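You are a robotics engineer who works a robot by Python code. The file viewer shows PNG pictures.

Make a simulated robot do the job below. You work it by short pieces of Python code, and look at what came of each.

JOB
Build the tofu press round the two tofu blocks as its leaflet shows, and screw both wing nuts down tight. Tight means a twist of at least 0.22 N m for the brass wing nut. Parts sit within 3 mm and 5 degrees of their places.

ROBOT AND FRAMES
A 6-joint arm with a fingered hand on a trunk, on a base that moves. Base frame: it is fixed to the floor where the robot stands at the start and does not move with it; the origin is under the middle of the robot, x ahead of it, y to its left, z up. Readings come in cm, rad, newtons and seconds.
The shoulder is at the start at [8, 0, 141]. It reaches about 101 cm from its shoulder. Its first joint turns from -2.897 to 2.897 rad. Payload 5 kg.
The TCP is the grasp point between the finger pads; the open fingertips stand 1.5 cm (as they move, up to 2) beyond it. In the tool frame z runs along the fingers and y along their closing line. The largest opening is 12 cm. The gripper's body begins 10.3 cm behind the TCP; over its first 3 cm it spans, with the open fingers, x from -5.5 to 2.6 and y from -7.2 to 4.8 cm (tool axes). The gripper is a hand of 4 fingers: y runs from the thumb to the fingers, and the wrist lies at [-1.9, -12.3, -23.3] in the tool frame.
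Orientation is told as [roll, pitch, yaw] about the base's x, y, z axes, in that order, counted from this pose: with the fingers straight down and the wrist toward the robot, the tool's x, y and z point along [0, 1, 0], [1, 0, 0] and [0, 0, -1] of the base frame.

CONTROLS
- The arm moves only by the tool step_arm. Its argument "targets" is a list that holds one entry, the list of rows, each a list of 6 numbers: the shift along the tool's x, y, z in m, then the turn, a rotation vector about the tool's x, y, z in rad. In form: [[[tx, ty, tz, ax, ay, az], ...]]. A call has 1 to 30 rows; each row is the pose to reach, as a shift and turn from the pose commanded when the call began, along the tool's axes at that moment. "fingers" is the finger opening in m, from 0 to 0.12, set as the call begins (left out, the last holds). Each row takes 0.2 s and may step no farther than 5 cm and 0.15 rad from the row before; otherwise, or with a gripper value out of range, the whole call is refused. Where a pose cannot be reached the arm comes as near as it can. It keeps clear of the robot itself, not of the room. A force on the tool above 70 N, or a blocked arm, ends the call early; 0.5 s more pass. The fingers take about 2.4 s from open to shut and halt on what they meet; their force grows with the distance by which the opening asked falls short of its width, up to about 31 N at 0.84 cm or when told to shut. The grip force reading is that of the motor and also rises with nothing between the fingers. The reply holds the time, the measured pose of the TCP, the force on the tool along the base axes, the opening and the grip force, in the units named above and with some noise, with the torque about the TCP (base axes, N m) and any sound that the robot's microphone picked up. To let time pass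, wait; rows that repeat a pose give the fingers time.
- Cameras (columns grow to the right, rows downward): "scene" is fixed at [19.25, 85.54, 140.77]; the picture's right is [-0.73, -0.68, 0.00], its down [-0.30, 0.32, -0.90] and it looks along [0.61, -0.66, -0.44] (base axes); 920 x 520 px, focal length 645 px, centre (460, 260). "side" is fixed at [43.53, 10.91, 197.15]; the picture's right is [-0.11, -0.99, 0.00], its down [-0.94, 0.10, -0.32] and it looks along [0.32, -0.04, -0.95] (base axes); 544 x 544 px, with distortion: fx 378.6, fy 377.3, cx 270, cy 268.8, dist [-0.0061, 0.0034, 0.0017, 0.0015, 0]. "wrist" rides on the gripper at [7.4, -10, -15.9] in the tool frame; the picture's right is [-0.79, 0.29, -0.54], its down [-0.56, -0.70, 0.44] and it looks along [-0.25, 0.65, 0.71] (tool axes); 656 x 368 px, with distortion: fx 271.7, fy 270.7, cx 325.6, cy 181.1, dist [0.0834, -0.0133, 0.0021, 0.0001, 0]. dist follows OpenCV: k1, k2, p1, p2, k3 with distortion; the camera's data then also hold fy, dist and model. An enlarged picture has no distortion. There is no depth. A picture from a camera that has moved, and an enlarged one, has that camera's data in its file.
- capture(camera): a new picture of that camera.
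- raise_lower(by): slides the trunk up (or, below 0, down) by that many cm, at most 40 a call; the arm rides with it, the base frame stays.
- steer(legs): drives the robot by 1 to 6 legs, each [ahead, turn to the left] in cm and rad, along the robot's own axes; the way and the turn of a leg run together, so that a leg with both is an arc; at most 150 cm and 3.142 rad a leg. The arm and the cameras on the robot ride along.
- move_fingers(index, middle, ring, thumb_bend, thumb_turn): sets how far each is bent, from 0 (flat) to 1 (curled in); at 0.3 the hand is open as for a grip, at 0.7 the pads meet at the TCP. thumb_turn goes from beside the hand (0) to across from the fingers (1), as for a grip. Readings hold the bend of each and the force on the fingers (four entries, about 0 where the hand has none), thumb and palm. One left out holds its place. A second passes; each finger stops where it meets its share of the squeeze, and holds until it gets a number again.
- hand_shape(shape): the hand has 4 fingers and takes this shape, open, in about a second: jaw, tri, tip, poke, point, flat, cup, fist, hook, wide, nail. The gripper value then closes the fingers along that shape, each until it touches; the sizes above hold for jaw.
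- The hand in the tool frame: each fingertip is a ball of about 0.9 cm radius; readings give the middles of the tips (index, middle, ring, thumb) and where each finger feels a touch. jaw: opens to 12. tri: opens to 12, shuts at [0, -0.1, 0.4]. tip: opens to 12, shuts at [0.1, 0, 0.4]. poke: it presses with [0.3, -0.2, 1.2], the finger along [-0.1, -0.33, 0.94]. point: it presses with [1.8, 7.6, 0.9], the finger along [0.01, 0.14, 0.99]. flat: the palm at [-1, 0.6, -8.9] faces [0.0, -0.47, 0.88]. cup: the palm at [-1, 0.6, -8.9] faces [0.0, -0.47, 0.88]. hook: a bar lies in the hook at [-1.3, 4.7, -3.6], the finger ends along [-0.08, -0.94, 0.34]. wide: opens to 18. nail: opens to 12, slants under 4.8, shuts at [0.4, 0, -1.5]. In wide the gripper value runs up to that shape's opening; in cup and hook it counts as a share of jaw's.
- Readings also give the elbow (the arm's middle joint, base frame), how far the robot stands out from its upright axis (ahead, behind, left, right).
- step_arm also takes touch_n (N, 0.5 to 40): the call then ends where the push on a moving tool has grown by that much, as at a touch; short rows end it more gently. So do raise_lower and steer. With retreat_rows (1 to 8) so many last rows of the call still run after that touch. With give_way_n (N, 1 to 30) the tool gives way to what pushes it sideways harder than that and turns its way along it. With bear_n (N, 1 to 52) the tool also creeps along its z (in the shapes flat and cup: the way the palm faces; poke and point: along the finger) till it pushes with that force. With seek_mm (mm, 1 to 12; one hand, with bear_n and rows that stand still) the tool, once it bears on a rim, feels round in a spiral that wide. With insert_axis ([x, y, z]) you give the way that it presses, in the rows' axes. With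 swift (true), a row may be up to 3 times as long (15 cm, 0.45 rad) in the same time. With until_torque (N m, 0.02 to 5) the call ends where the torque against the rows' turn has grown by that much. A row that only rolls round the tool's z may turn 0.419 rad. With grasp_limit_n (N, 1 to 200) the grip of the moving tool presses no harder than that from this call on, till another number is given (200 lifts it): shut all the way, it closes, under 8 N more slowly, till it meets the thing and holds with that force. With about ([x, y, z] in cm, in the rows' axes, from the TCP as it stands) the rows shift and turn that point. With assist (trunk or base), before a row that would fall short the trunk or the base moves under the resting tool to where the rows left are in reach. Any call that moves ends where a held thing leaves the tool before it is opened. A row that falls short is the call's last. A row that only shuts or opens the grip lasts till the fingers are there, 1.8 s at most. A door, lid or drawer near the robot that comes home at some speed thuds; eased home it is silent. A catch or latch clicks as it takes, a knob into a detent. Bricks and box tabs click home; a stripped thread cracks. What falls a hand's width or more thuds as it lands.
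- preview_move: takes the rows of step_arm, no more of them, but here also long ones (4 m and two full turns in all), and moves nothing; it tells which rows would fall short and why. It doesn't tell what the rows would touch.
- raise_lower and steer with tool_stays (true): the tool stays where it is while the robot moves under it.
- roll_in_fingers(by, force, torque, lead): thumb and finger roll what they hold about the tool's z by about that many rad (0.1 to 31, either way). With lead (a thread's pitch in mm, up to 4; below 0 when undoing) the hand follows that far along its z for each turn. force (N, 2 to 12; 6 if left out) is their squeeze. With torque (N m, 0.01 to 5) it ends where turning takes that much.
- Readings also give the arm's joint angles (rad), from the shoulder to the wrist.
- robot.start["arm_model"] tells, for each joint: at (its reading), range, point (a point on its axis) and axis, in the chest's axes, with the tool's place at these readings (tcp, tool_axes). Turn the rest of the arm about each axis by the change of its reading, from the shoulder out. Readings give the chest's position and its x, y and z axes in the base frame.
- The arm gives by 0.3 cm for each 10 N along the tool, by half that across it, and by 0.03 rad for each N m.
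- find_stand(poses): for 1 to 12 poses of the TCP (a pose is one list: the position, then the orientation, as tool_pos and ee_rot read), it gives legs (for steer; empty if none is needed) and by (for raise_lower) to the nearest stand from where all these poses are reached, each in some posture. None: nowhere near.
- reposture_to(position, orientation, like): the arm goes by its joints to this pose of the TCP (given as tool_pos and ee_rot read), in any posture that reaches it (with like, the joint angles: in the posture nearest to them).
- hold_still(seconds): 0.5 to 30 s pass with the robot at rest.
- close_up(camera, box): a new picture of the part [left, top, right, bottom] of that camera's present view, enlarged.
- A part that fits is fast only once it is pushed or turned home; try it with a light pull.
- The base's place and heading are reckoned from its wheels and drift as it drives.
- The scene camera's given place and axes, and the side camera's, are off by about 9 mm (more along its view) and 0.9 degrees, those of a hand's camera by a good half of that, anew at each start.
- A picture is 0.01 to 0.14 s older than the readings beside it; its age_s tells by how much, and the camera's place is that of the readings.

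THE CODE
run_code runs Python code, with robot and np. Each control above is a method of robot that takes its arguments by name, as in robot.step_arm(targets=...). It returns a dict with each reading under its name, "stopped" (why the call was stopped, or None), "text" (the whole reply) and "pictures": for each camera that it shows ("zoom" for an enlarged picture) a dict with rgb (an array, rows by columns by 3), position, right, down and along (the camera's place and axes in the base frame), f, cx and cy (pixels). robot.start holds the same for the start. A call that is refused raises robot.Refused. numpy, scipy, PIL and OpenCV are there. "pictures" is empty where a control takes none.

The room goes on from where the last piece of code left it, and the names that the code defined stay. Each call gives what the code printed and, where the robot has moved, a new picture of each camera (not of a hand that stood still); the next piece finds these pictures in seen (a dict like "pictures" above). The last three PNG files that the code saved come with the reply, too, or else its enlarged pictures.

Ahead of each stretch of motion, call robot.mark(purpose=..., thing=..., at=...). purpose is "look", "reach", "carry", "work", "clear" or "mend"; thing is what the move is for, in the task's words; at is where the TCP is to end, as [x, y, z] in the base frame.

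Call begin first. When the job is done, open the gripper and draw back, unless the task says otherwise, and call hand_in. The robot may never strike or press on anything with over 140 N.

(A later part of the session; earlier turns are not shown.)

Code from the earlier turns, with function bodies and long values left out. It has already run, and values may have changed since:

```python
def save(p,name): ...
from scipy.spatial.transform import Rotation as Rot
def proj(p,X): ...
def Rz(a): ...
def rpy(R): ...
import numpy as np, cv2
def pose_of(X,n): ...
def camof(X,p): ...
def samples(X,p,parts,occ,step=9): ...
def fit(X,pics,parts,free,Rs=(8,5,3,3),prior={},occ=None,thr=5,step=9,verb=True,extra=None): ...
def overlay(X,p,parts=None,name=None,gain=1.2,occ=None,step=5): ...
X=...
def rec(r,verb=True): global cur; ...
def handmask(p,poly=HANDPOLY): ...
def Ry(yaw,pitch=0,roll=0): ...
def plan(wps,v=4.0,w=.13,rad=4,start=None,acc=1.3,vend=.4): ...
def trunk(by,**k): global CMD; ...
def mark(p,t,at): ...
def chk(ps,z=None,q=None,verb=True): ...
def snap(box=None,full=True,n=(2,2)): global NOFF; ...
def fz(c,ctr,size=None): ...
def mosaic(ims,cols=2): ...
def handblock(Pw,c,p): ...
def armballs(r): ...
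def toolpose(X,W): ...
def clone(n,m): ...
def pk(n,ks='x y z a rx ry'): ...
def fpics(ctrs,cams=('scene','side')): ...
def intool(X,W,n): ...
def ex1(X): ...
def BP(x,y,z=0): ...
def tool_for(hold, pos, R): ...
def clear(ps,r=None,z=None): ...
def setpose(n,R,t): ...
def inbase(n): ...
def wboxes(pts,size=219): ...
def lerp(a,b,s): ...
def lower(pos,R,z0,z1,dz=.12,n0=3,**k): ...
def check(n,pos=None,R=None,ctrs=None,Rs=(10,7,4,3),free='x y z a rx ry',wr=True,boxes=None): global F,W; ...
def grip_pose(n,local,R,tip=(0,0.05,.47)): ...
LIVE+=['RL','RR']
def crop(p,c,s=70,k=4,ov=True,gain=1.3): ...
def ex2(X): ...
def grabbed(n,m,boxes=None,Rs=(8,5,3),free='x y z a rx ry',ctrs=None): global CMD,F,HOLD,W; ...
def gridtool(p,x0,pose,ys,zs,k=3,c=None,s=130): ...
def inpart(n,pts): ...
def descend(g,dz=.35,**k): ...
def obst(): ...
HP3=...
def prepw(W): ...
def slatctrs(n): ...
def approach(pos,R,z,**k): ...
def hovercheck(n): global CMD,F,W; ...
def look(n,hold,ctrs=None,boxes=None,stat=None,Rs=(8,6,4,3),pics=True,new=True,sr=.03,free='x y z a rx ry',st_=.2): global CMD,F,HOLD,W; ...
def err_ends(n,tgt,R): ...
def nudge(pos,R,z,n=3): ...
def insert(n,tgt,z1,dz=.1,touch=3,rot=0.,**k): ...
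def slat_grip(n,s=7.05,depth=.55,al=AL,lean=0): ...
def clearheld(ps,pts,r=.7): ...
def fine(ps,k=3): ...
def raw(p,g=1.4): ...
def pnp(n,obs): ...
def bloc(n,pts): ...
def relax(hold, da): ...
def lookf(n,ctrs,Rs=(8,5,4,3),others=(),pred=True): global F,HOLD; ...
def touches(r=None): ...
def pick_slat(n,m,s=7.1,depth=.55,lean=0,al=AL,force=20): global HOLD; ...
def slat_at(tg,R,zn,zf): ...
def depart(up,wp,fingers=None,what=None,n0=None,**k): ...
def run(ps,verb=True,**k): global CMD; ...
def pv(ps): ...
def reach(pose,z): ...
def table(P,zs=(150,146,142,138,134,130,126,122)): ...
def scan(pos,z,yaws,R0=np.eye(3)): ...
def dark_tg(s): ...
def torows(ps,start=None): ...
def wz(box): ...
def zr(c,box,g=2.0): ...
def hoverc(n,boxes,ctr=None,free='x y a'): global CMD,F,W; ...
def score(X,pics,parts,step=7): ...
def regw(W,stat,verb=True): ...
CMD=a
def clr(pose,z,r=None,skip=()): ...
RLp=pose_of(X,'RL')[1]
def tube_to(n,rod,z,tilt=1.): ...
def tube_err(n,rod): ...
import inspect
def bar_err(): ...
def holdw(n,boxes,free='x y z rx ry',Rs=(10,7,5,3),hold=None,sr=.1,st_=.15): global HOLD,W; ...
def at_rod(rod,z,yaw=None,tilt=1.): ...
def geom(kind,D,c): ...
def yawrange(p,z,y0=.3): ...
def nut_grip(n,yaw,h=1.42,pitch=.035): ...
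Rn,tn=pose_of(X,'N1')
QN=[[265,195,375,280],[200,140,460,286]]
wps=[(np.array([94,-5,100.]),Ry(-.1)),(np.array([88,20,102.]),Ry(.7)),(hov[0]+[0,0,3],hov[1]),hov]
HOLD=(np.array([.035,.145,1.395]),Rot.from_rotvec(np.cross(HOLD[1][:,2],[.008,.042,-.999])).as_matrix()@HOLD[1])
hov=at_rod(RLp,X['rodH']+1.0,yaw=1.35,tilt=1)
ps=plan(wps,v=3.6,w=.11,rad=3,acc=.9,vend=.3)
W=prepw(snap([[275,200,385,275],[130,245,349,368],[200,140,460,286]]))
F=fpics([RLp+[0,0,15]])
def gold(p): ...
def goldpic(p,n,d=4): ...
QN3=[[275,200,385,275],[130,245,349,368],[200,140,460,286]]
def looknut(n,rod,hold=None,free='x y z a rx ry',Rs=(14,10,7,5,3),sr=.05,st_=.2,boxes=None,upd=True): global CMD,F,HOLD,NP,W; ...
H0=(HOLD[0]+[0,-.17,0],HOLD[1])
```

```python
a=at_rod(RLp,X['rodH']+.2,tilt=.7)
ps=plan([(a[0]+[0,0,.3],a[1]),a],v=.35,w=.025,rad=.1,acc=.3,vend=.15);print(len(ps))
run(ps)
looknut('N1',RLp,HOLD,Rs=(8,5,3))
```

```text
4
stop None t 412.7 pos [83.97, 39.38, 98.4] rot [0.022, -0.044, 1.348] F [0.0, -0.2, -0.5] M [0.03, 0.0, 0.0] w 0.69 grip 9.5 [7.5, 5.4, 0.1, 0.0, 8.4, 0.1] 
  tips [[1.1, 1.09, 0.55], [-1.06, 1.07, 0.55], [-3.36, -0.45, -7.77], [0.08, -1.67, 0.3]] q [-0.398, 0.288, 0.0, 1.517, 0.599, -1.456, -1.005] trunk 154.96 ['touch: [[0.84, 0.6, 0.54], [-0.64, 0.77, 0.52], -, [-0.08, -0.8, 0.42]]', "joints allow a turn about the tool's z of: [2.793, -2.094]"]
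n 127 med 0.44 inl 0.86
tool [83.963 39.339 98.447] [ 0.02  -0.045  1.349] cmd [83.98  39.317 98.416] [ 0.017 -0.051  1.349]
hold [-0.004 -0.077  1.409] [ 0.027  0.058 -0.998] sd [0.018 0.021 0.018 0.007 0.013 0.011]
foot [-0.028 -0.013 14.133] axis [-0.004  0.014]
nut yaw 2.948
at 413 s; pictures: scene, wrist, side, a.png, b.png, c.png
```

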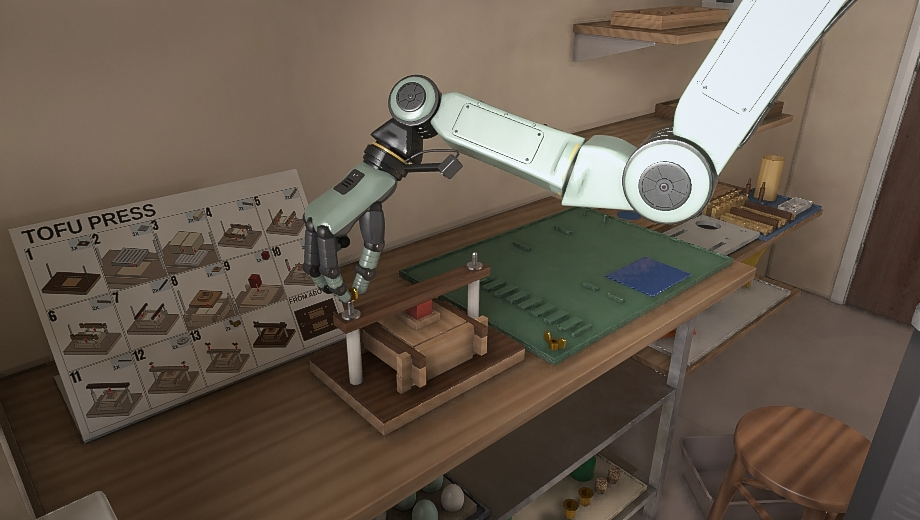

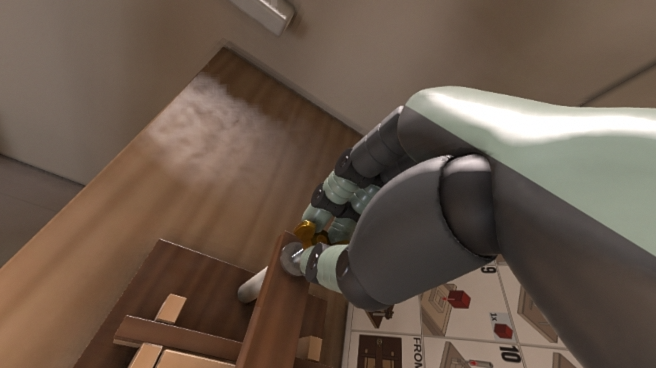

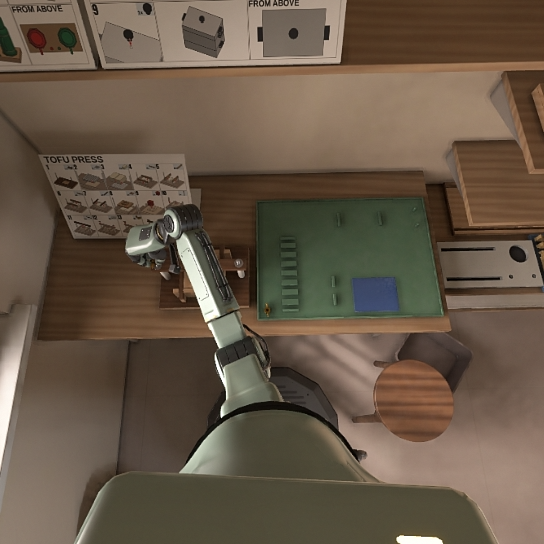

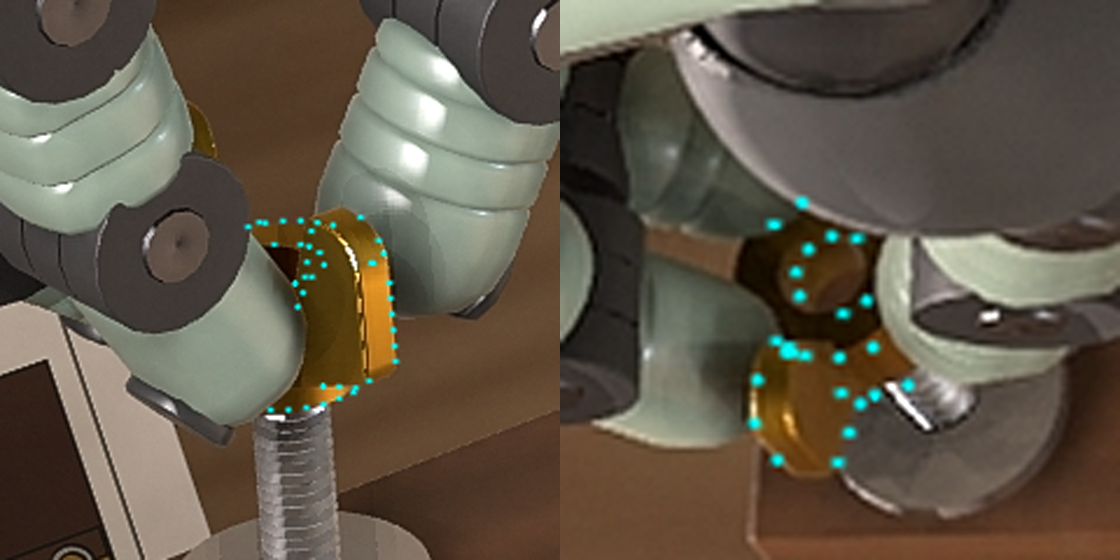

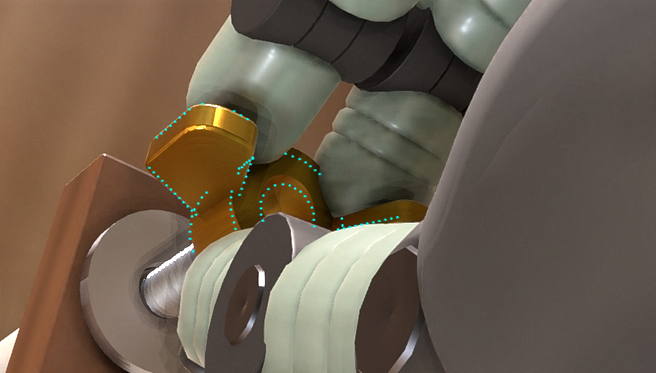

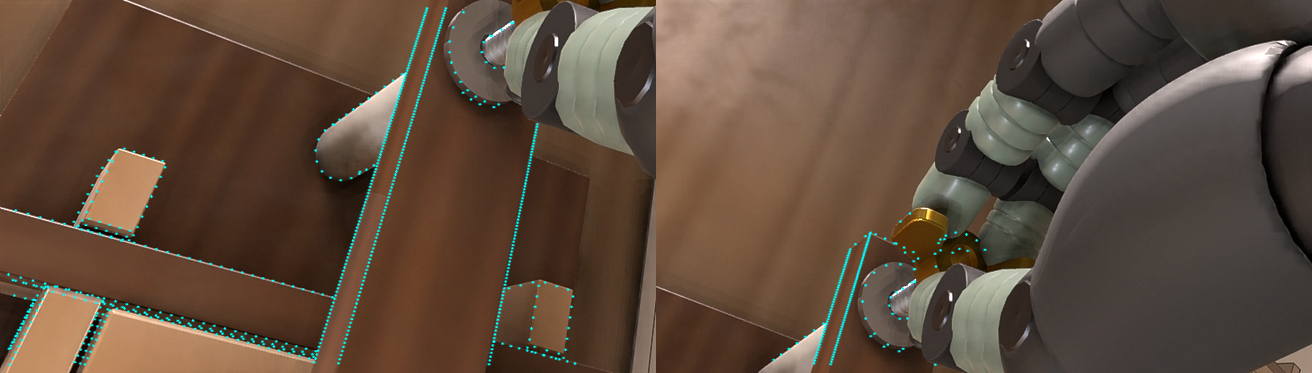

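```python
zs=np.r_[np.arange(14.03,13.2,-.08),np.arange(13.1,12.4,-.1)]
ps=[at_rod(RLp,z,tilt=.3) for z in zs]
r=run(ps,touch_n=2.5);print(r['text'][:300])
looknut('N1',RLp,HOLD,Rs=(8,5,3))
```

```text
stop stopped in row 7: the force on the tool changed by as much as was asked; the commanded pose now lies on the row's line, as far along as the tool got t 414.6 pos [84.06, 39.3, 98.06] rot [0.021, -0.044, 1.348] F [0.3, -1.3, 0.8] M [-0.02, 0.0, 0.01] w 0.61 grip 12.3 [8.3, 6.8, 0.0, 0.0, 10.9, 0.0] 
  tips [[1.1, 1.09, 0.55], [-1.06, 1.07, 0.55], [-3.36, -0.45, -7.77], [-0.02, -1.51, 0.45]] q [-0.398, 0.286, 0.0, 1.51, 0.599, -1.447, -1.011] trunk 154.96 ['touch: [[0.72, 0.61, 0.48], [-0.72, 0.67, 0.43], -, [-0.04, -0.79, 0.37]]', "joints allow a turn about the tool's z of: [2.793, -2.094]", "stopped in row 7: the force on the tool changed by as much as was asked; the commanded pose now lies on the row's line, as far along as the tool got"]
t: 414.6
tool_pos: [84.06, 39.3, 98.06]
ee_rot: [0.021, -0.044, 1.348]
contact_force: [0.3, -1.3, 0.8]
moment: [-0.02, 0.0, 0.01]
gripper_width: 0.61
finger_force: 12.3
shape: tri
bend: [0.68, 0.68, 1.0, 0.67, 1.0]
finger forces: [8.3, 6.8, 0.0, 0.0, 10.9, 0.0]
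fingertips: [[1.1, 1.09, 0.55], [-1.06
n 131 med 0.42 inl 0.86
tool [83.985 39.315 98.116] [ 0.018 -0.045  1.348] cmd [83.971 39.185 98.085] [ 0.018 -0.043  1.345]
hold [-0.01  -0.048  1.423] [ 0.007  0.079 -0.997] sd [0.018 0.025 0.018 0.007 0.017 0.011]
foot [ 0.009 -0.011 13.788] axis [0.018 0.031]
nut yaw 2.986
at 415 s; pictures: scene, wrist, side, a.png, b.png, c.png
```

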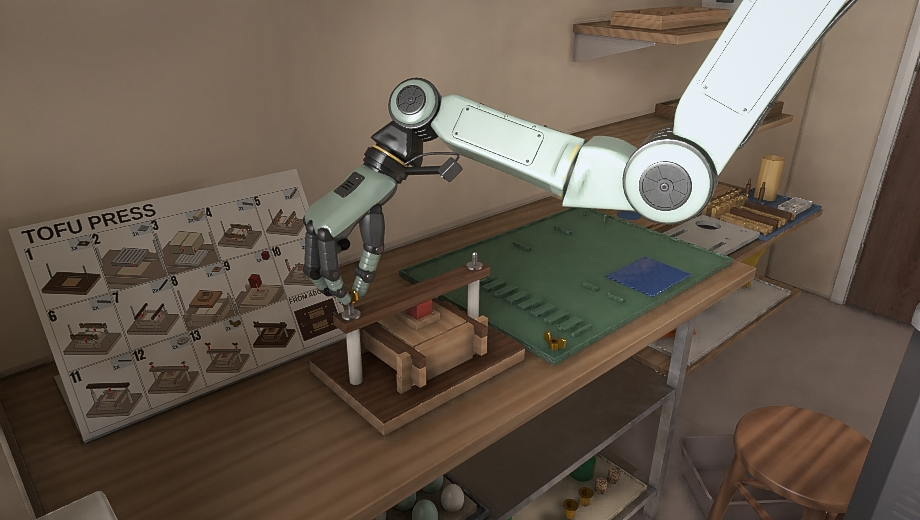

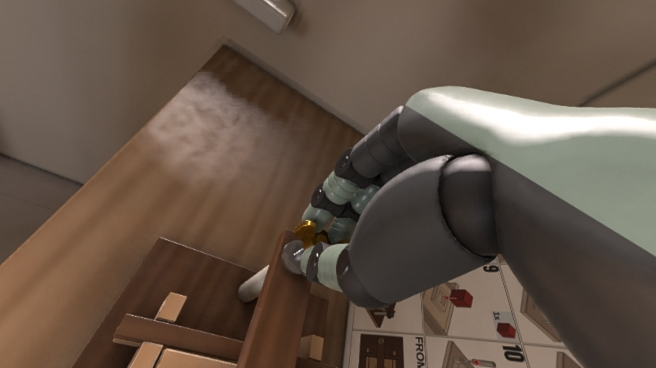

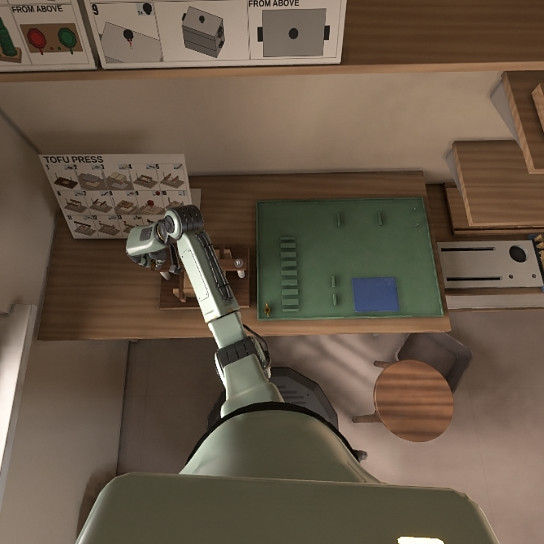

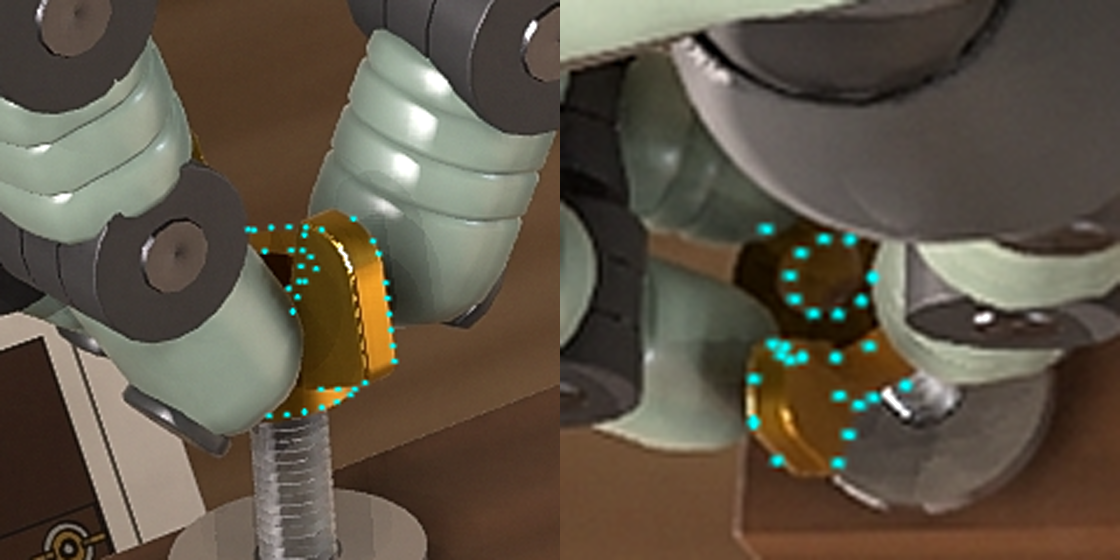

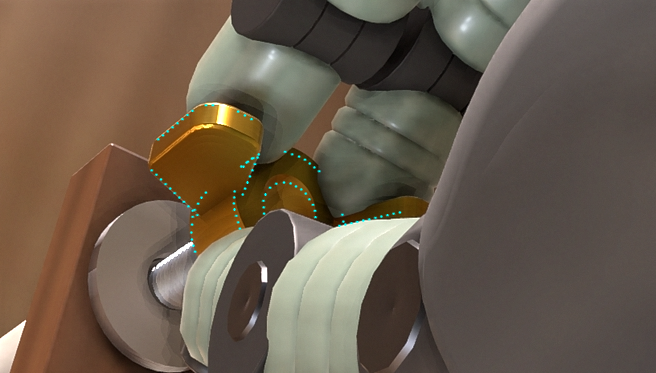

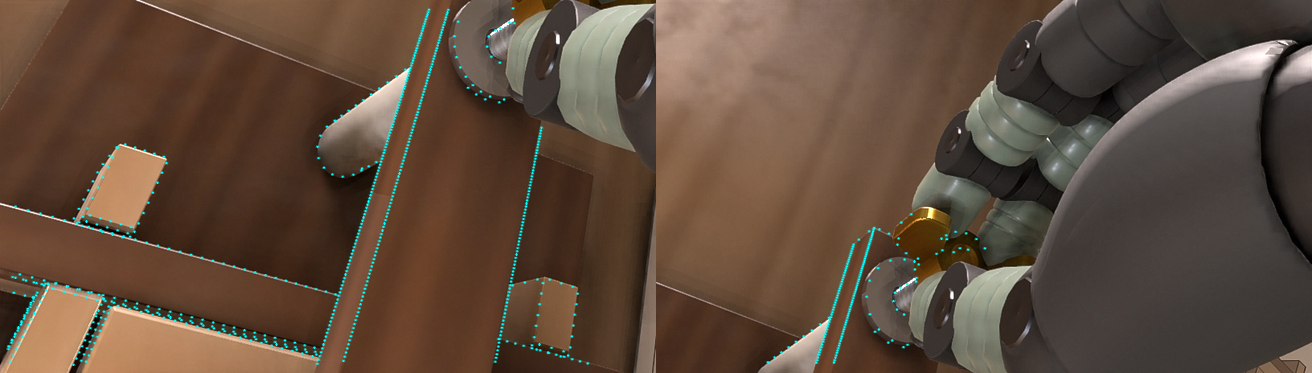

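```python
def twist(rod,z0,angs,R0=None,lead=.125):
    R0=CMD[1] if R0 is None else R0
    out=[]
    for a_ in angs:
        R=Rz(-a_)@R0;out.append((rod+[0,0,z0-lead*a_/2/np.pi]-R@HOLD[0],R))
    return out
z0=pose_of(X,'N1')[1][2]-RLp[2];R0=at_rod(RLp,z0,tilt=.6)[1]
ps=twist(RLp,z0-.04,[0,0,.05,.14,.26,.38,.5,.62,.74,.86,.98,1.1,1.2,1.27],R0)
mark('work','wing nut',ps[-1][0])
r=run(ps,bear_n=3,until_torque=.15);print(r['text'][:200],[l for l in r['text'].split('\n') if 'sound' in l or 'hear' in l])
looknut('N1',RLp,HOLD,Rs=(10,7,5,3))
```

```text
stop None t 417.8 pos [83.88, 39.33, 97.45] rot [0.019, -0.061, 0.074] F [-1.6, -1.8, 0.6] M [-0.05, 0.03, 0.0] w 0.61 grip 14.4 [5.8, 7.8, 0.0, 0.0, 12.6, 0.0] 
  tips [[1.21, 0.89, 0.5], [-1.06, 1.07, 0.55], [-3.36, -0.45, -7.77], [-0.04, -1.52, 0.3]] q [-0.724, 0.106, 0.0, 1.724, -0.354, -1.215, 0.572] trunk 154.96 ['touch: [[0.72, 0.66, 0.67], [-0.78, 0.74, 0.5], -, [-0.08, -0.77, 0.49]]', "joints allow a turn about the tool's z of: [1.745, -3.491]"]
t: 417.8
tool_pos: [83.88, 39.33, 97.45]
ee_rot: [0.019, -0.061, 0.074]
contact_force: [-1.6, -1.8, 0.6]
moment: [-0.05, 0.03, 0.0]
gripper_width: 0.61
finger_force: 14.4
shape: tri
bend: [0.69, 0.68, []
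n 95 med 0.56 inl 0.91
tool [83.907 39.418 97.504] [-0.003  0.011 -1.27 ] cmd [83.749 39.301 97.456] [-0.005  0.01  -1.274]
hold [-0.044 -0.01   1.486] [ 0.01   0.082 -0.997] sd [0.031 0.024 0.032 0.012 0.016 0.017]
foot [ 0.022  0.069 13.116] axis [ 0.023 -0.01 ]
nut yaw 1.721
at 418 s; pictures: scene, wrist, side, a.png, b.png, c.png
```

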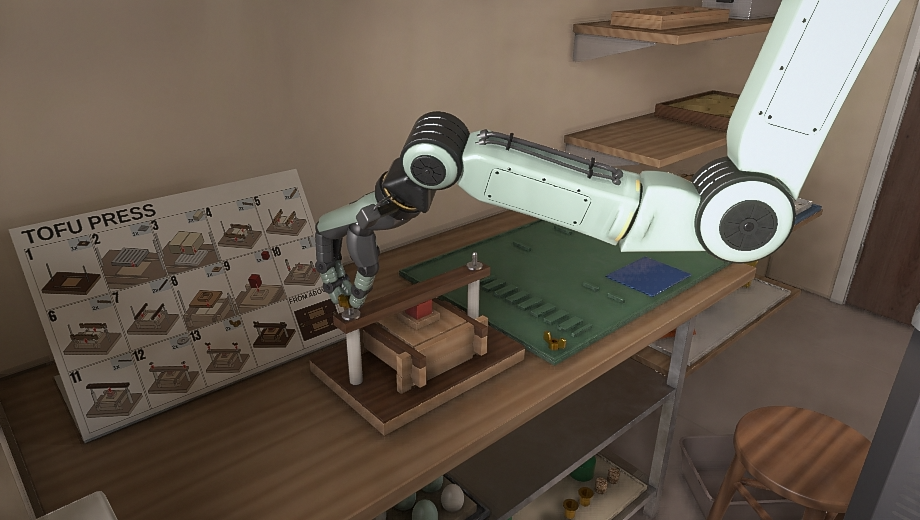

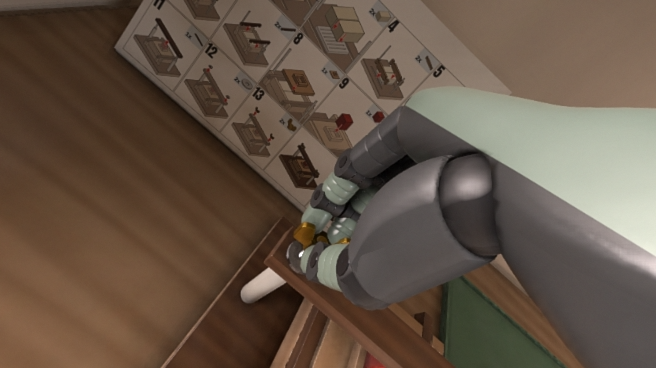

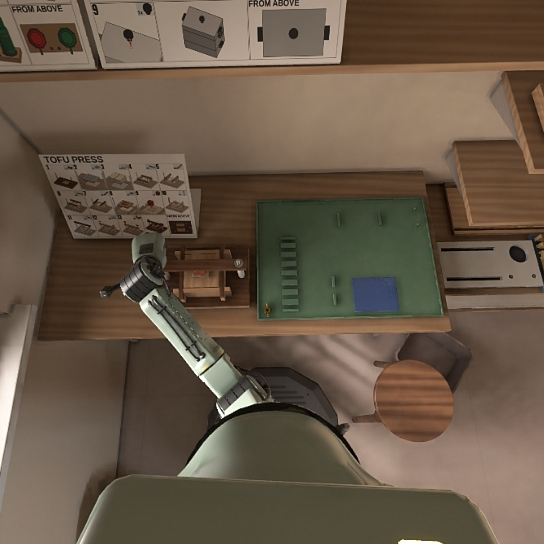

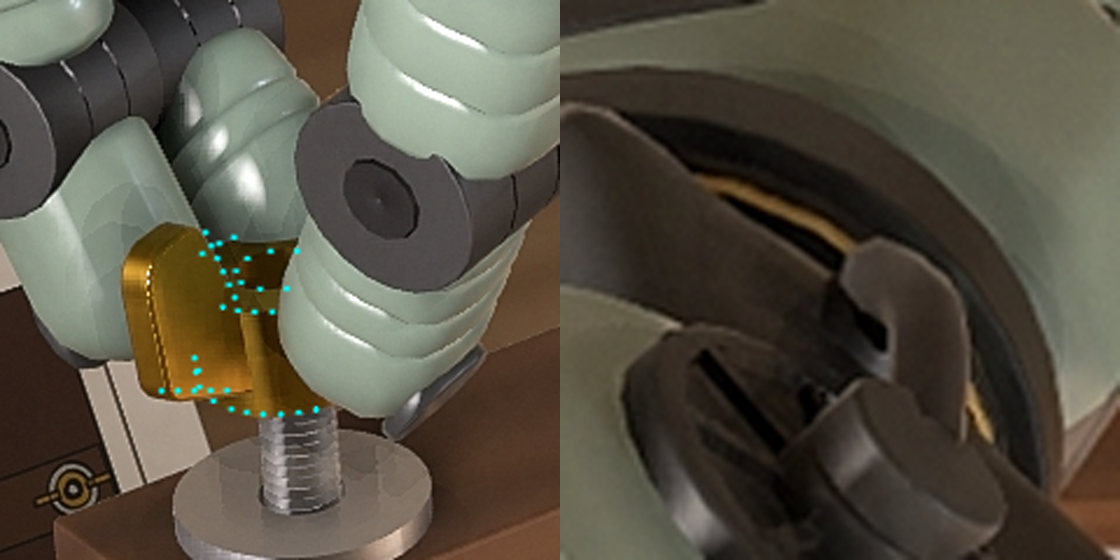

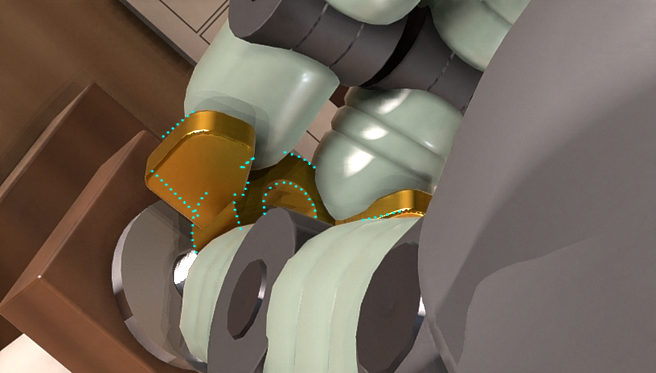

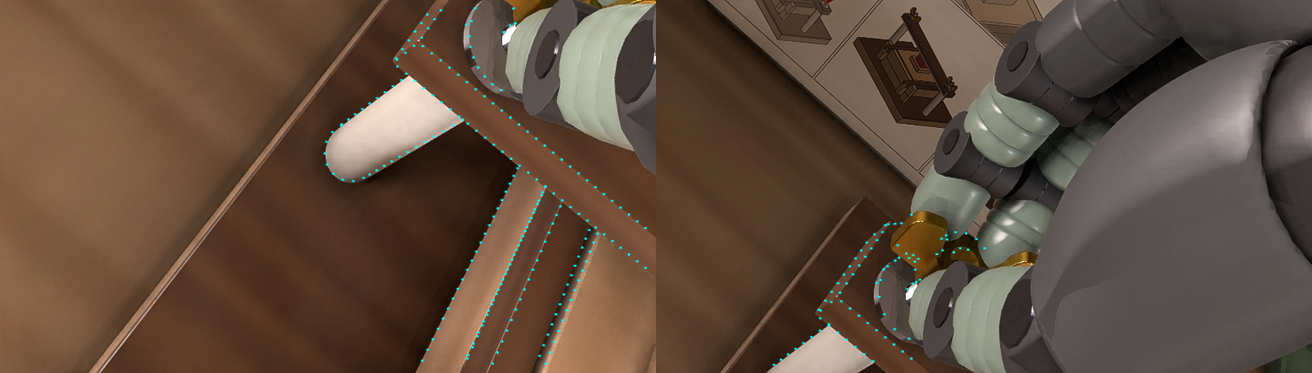

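```python
Rstart=R0;R0=np.array([[0,1,0],[1,0,0],[0,0,-1.]]);print(rpy(CMD[1]),rpy(Ry(.3)),cur['ee_rot'])
X['N1.a']-=.12
looknut('N1',RLp,None,Rs=(14,10,7,5,3),sr=.06)
print(cur['text'])
```

```text
[ 0.022 -0.06   0.078] [0.  0.  0.3] [0.019, -0.061, 0.074]
n 89 med 0.56 inl 0.85
tool [83.902 39.423 97.515] [ 0.022 -0.06   0.078] cmd [83.907 39.418 97.504] [ 0.022 -0.06   0.078]
hold [-0.06   0.     1.519] [ 0.024  0.115 -0.993] sd [0.032 0.025 0.032 0.024 0.014 0.019]
foot [ 0.031  0.059 13.095] axis [0.054 0.007]
nut yaw 1.649
t: 417.8
tool_pos: [83.88, 39.33, 97.45]
ee_rot: [0.019, -0.061, 0.074]
contact_force: [-1.6, -1.8, 0.6]
moment: [-0.05, 0.03, 0.0]
gripper_width: 0.61
finger_force: 14.4
shape: tri
bend: [0.69, 0.68, 1.0, 0.67, 1.0]
finger forces: [5.8, 7.8, 0.0, 0.0, 12.6, 0.0]
fingertips: [[1.21, 0.89, 0.5], [-1.06, 1.07, 0.55], [-3.36, -0.45, -7.77], [-0.04, -1.52, 0.3]]
touch: [[0.72, 0.66, 0.67], [-0.78, 0.74, 0.5], -, [-0.08, -0.77, 0.49]]
joint angles: [-0.724, 0.106, 0.0, 1.724, -0.354, -1.215, 0.572]
elbow: [43.29, 16.3, 114.94]
joints allow a turn about the tool's z of: [1.745, -3.491]
trunk travel left (down, up): [-82.9, 1.1]
robot x, y, heading: [28.62, 12.05, -0.097]
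stands out: [58.6, 29.6, 38.9, 33.8]
chest position: [28.28, 12.25, 154.96]
chest axes: [[0.9949, -0.1005, 0.0003], [0.1005, 0.9949, 0.0001], [-0.0003, -0.0001, 1.0]]
at 418 s; pictures: a.png, b.png, c.png
```

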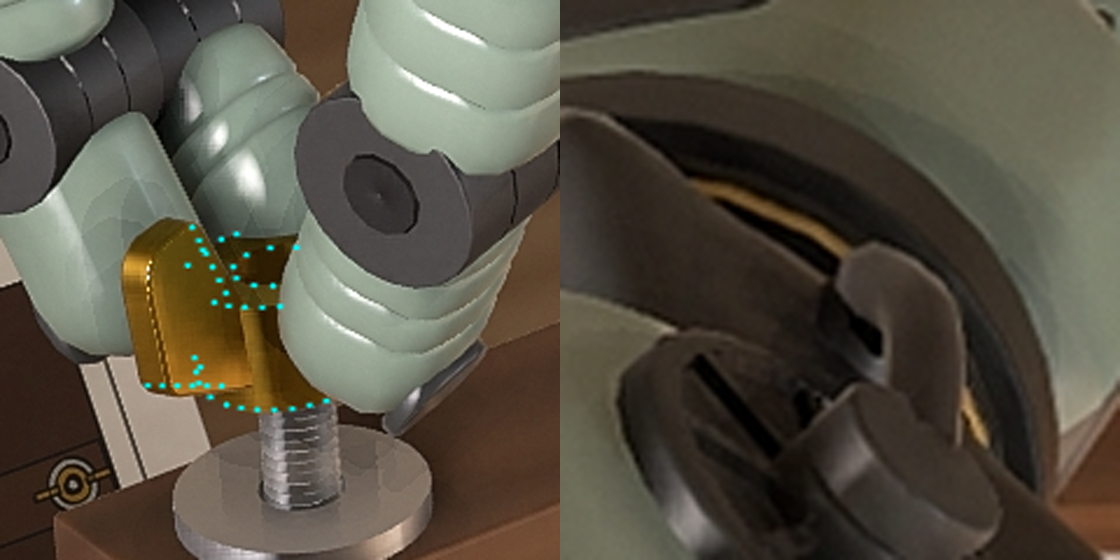

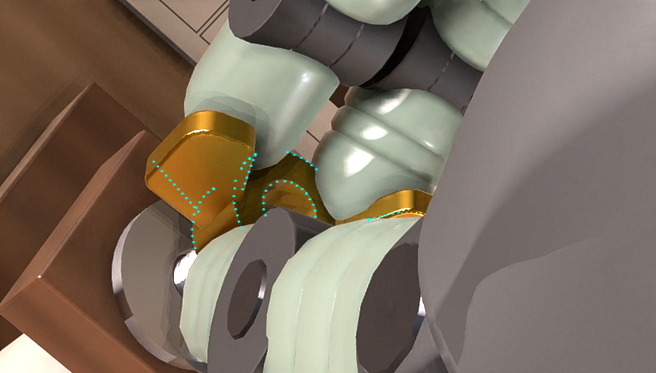

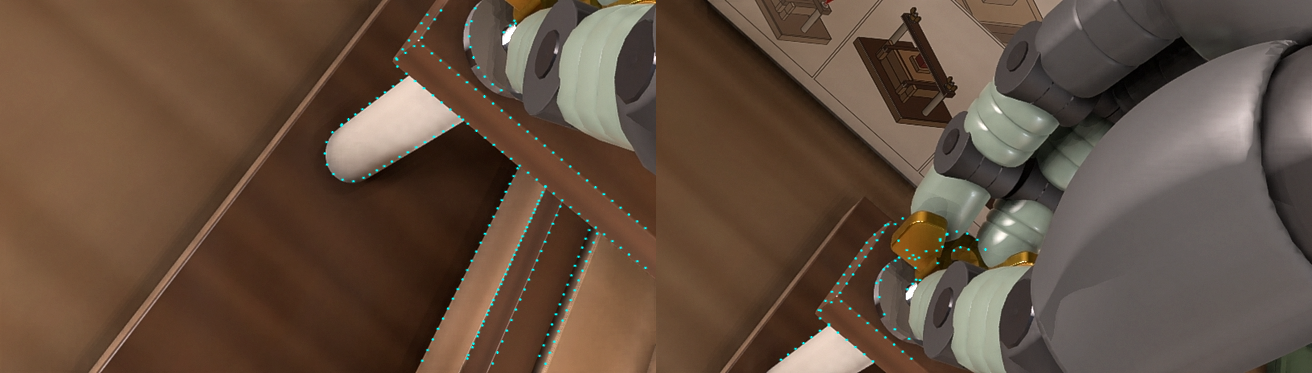

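```python
def nutsil(Y,p,n):
    Rn,tn=pose_of(Y,n);cam_=camof(Y,p);m=np.zeros(p['rgb'].shape[:2],np.uint8);th=np.linspace(0,2*np.pi,24,endpoint=False)
    sets=[[(Y['nuR']*np.cos(t),Y['nuR']*np.sin(t),z) for t in th for z in(0,Y['nuH'])]]
    prof=[(.8,Y['w0']),(Y['wR'],Y['w1z']),(Y['wR'],Y['wZ']-.3),(Y['wR']-.3,Y['wZ']),(Y['wi']+.1,Y['wZ']),(Y['wj'],Y['nuH'])]
    for s in(1,-1):sets.append([(s*a,y,z) for a,z in prof for y in(-Y['wT']/2,Y['wT']/2)])
    for P in sets:cv2.fillConvexPoly(m,cv2.convexHull(proj(cam_,np.array(P)@Rn.T+tn).round().astype(np.int32)),1)
    return m
def nutcost(Y,NP,n):
    c=0
    for p in NP:
        m=nutsil(Y,p,n);near=cv2.dilate(m,np.ones((41,41),np.uint8));g=p.setdefault('gold',cv2.morphologyEx(gold(p),cv2.MORPH_OPEN,np.ones((5,5),np.uint8)))
        c+=(g*near*(1-m)).sum()/max(m.sum(),1)
    return c
def fitnut(n,NP,free,Rs,sr,st_,das=(0,-.1,.1,-.2,.2)):
    best=None
    for da in das:
        Y=dict(X);Y[n+'.a']+=da
        pr={x:(Y[x],st_ if i<3 else (sr if i>3 else .15)) for i,x in enumerate(pk(n))}
        try:sd=fit(Y,NP,[n],pk(n,free),Rs=Rs,prior=pr,step=4,verb=False)
        except Exception as e:continue
        c=nutcost(Y,NP,n)
        if best is None or c<best[0]:best=(c,Y,sd,da)
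    X.update({k:best[1][k] for k in pk(n)});print('cost',round(best[0],3),'da',best[3]);return best[2]
def shownut(n,NP):
    c=pose_of(X,n)[1]+[0,0,1]
    def cr(p,s,k):
        im=overlay(X,p,parts=[n],step=6,gain=1.4);u=proj(camof(X,p),c)[0].astype(int);x0,y0=max(0,u[0]-s),max(0,u[1]-s)
        return cv2.resize(np.ascontiguousarray(np.array(im)[y0:y0+2*s,x0:x0+2*s]),(k,k),interpolation=cv2.INTER_CUBIC)
    save(np.hstack([cr(NP[-2],130,440),cr(NP[-1],65,440)]+([cr(NP[0],170,440)] if len(NP)>2 else [])),'a.png')
def looknut(n,rod,hold=None,free='x y z a rx ry',Rs=(10,7,5,3),sr=.04,st_=.2,boxes=None,upd=True,das=(0,-.1,.1,-.2,.2)):
    global W,F,CMD,HOLD,NP
    W=prepw(snap(boxes or QN3));stat=[m for m in LIVE if m!=n and m!='tray'];regw(W,stat,False);tp=toolpose(X,W)
    if hold is not None:setpose(n,tp[1]@hold[1],tp[0]+tp[1]@hold[0])
    c=pose_of(X,n)[1]+[0,0,1];F=[fz('scene',c),fz('side',c)]
    NP=[goldpic(p,n) for p in [W[1]]+F]
    sd=fitnut(n,NP,free,Rs,sr,st_,das)
    print('tool',tp[0],rpy(tp[1]),'cmd',CMD[0],rpy(CMD[1]))
    if upd:CMD=tp
    HOLD=intool(X,W,n);print('hold',HOLD[0],HOLD[1][:,2],'sd',np.array(list(sd.values())));tube_err(n,rod);print('nut yaw',round(X[n+'.a'],3),'rel',round((X[n+'.a']-rpy(tp[1])[2])%np.pi-np.pi/2,3))
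    shownut(n,NP);save(mosaic([overlay(X,p,step=10) for p in W[2:]]),'c.png')
setpose('N1',Rz(1.8),RLp+[0,0,13.1])
looknut('N1',RLp)
```

```text
cost 0.051 da -0.1
tool [83.903 39.419 97.51 ] [ 0.022 -0.06   0.078] cmd [83.902 39.423 97.515] [ 0.022 -0.06   0.078]
hold [-0.095  0.006  1.499] [ 0.041  0.06  -0.997] sd [0.036 0.028 0.036 0.01  0.015 0.013]
foot [ 0.039  0.021 13.109] axis [-0.002  0.019]
nut yaw 1.73 rel 0.081
at 418 s; pictures: a.png, c.png
```

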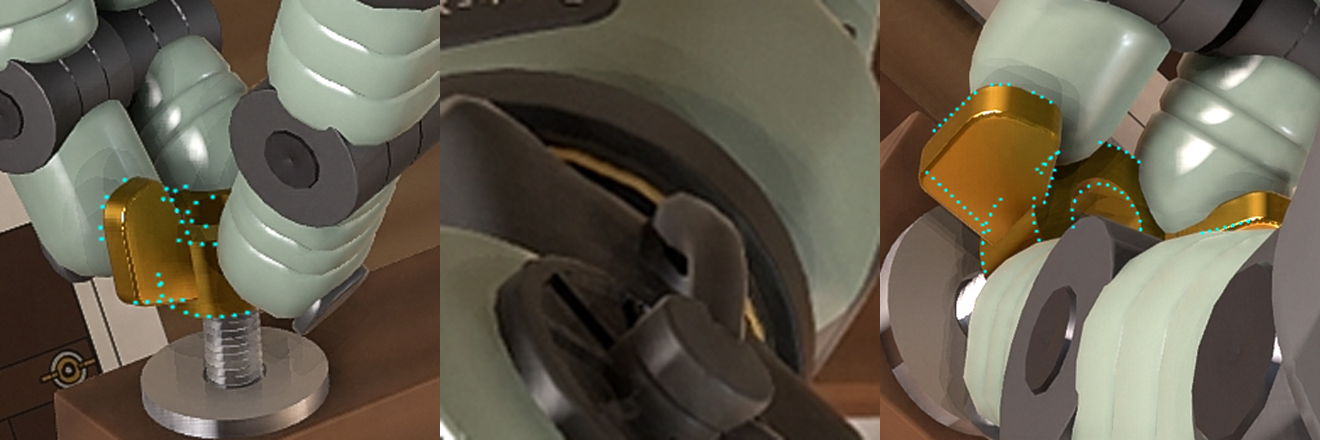

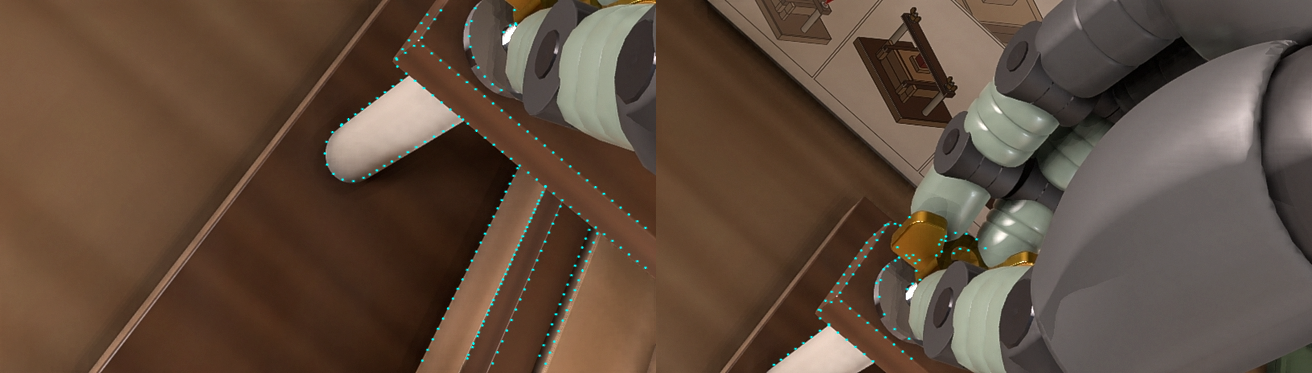

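```python
Z1=fz('scene',RLp+[0,0,13.7],60);Z2=dict(robot.close_up(camera='wrist',box=[285,210,365,265])['pictures']['zoom'],cam='wrist',off=W[0]['off'],offc=W[0]['offc'])
save(raw(Z1,1.7),'a.png');save(raw(Z2,1.7),'b.png')
res_=[]
for rx in(-.15,0,.15):
  for ry in(-.15,0,.15):
    for da in(-.1,0,.1):
      Y=dict(X);Y['N1.rx']=rx;Y['N1.ry']=ry;Y['N1.a']+=da
      try:fit(Y,[NP[0],NP[1]],['N1'],pk('N1'),Rs=(14,10,7,5,3),prior={x:(Y[x],.2) for x in pk('N1')},step=4,verb=False)
      except Exception:continue
      res_.append((nutcost(Y,NP[:2],'N1'),score(Y,NP[:2],['N1'],4),Y))
res_.sort(key=lambda t:t[0]-.3*t[1])
for c_,s_,Y in res_[:6]:Rn,tn=pose_of(Y,'N1');print(round(c_,3),round(s_,3),tn-RLp,Rn[:2,2],round(Y['N1.a'],3))
Y=res_[0][2];save(np.hstack([cv2.resize(np.array(overlay(Y,NP[0],parts=['N1'],step=6,gain=1.4)),(656,373)),np.array(overlay(Y,NP[1],parts=['N1'],step=6,gain=1.4))[75:448,300:640]]),'c.png')
```

```text
0.004 0.532 [-0.025  0.046 13.132] [0.098 0.045] 1.851
0.004 0.533 [-0.024  0.047 13.131] [0.098 0.045] 1.852
0.003 0.524 [-0.026  0.048 13.134] [0.098 0.045] 1.851
0.003 0.523 [-0.025  0.045 13.133] [0.098 0.046] 1.851
0.004 0.521 [-0.025  0.047 13.133] [0.098 0.045] 1.852
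0.003 0.513 [-0.027  0.047 13.135] [0.097 0.045] 1.85
at 418 s; pictures: a.png, b.png, c.png
```

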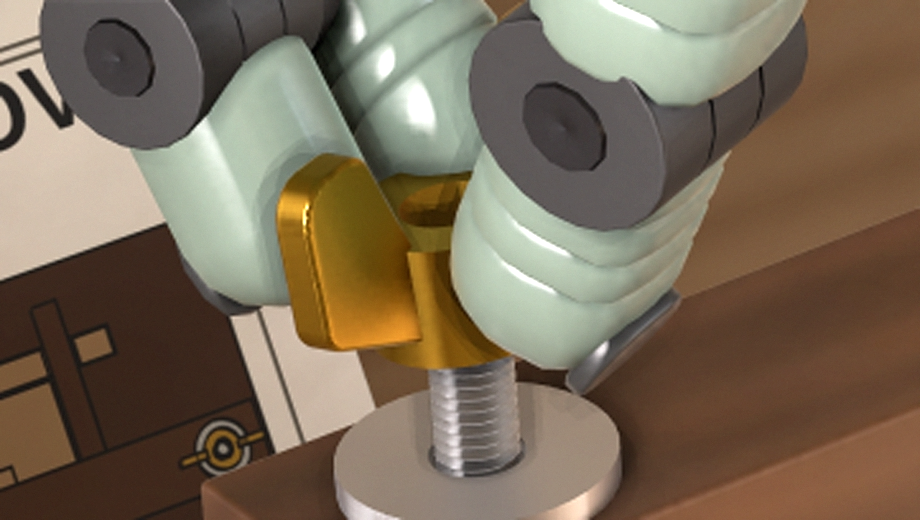

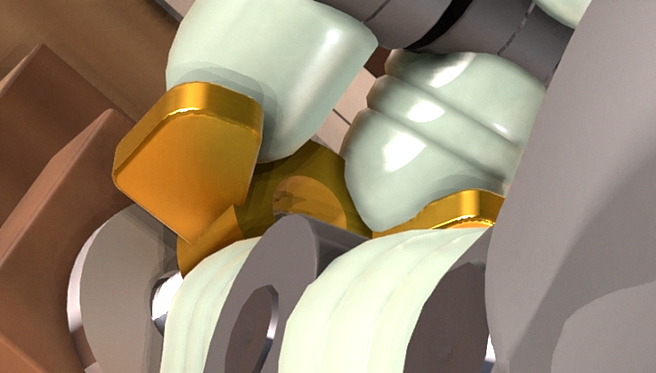

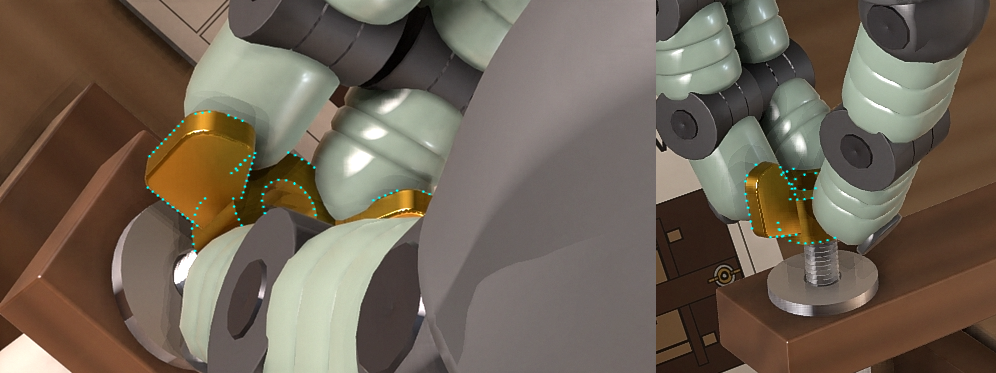

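```python
X.update({k:Y[k] for k in pk('N1')});HOLD=intool(X,W,'N1');print(HOLD[0],HOLD[1][:,2])
def fitnut(n,NP,free,Rs,sr,st_,das=(0,-.12,.12)):
    best=None
    tl=[(0,0),(.1,0),(-.1,0),(0,.1),(0,-.1)] if 'rx' in free else [(0,0)]
    for da in das:
      for rx,ry in tl:
        Y=dict(X);Y[n+'.a']+=da;Y[n+'.rx']+=rx;Y[n+'.ry']+=ry
        pr={x:(Y[x],st_ if i<3 else .2) for i,x in enumerate(pk(n))}
        try:sd=fit(Y,NP,[n],pk(n,free),Rs=Rs,prior=pr,step=4,verb=False)
        except Exception as e:continue
        c0=nutcost(Y,NP[:2],n);s_=score(Y,NP,[n],4);c=c0-.3*s_
        if best is None or c<best[0]:best=(c,Y,sd,(round(c0,3),round(s_,3)))
    X.update({k:best[1][k] for k in pk(n)});print('outside, score',best[3]);return best[2]
a=at_rod(RLp+[-.02,-.02,0],13.13,tilt=.75);print(a[0]-CMD[0],rpy(a[1]))
ps=[lerp(CMD,a,s) for s in(.3,.65,1)]+[(a[0]-[0,0,z],a[1]) for z in np.arange(.07,.8,.08)]
r=run(ps,touch_n=3.5)
looknut('N1',RLp,HOLD,Rs=(14,10,7,5,3),das=(0,-.12,.12))
```

```text
[-0.064 -0.054  1.473] [ 0.059  0.161 -0.985]
[-0.104 -0.116 -0.008] [ 0.05  -0.136  0.075]
stop None t 420.6 pos [83.88, 39.3, 96.56] rot [0.047, -0.135, 0.079] F [-1.3, -1.4, 0.2] M [0.02, 0.0, -0.02] w 0.73 grip 10.1 [6.1, 6.3, 0.0, 0.1, 8.6, 0.1] 
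  tips [[1.09, 1.17, 0.46], [-1.06, 1.07, 0.55], [-3.36, -0.45, -7.77], [0.08, -1.51, 0.32]] q [-0.731, 0.054, 0.0, 1.73, -0.389, -1.098, 0.618] trunk 154.96 ['touch: [[0.72, 0.61, 0.67], [-0.88, 0.75, 0.59], -, [-0.11, -0.68, 0.46]]', "joints allow a turn about the tool's z of: [2.094, -3.491]"]
outside, score (np.float64(0.005), np.float64(0.538))
tool [83.835 39.348 96.648] [ 0.047 -0.138  0.078] cmd [83.799 39.303 96.712] [ 0.05  -0.136  0.075]
hold [-0.103 -0.124  1.437] [ 0.089  0.204 -0.975] sd [0.027 0.02  0.029 0.008 0.01  0.014]
foot [-0.052 -0.026 12.301] axis [0.063 0.048]
nut yaw 1.814 rel 0.165
at 421 s; pictures: scene, wrist, side, a.png, c.png
```

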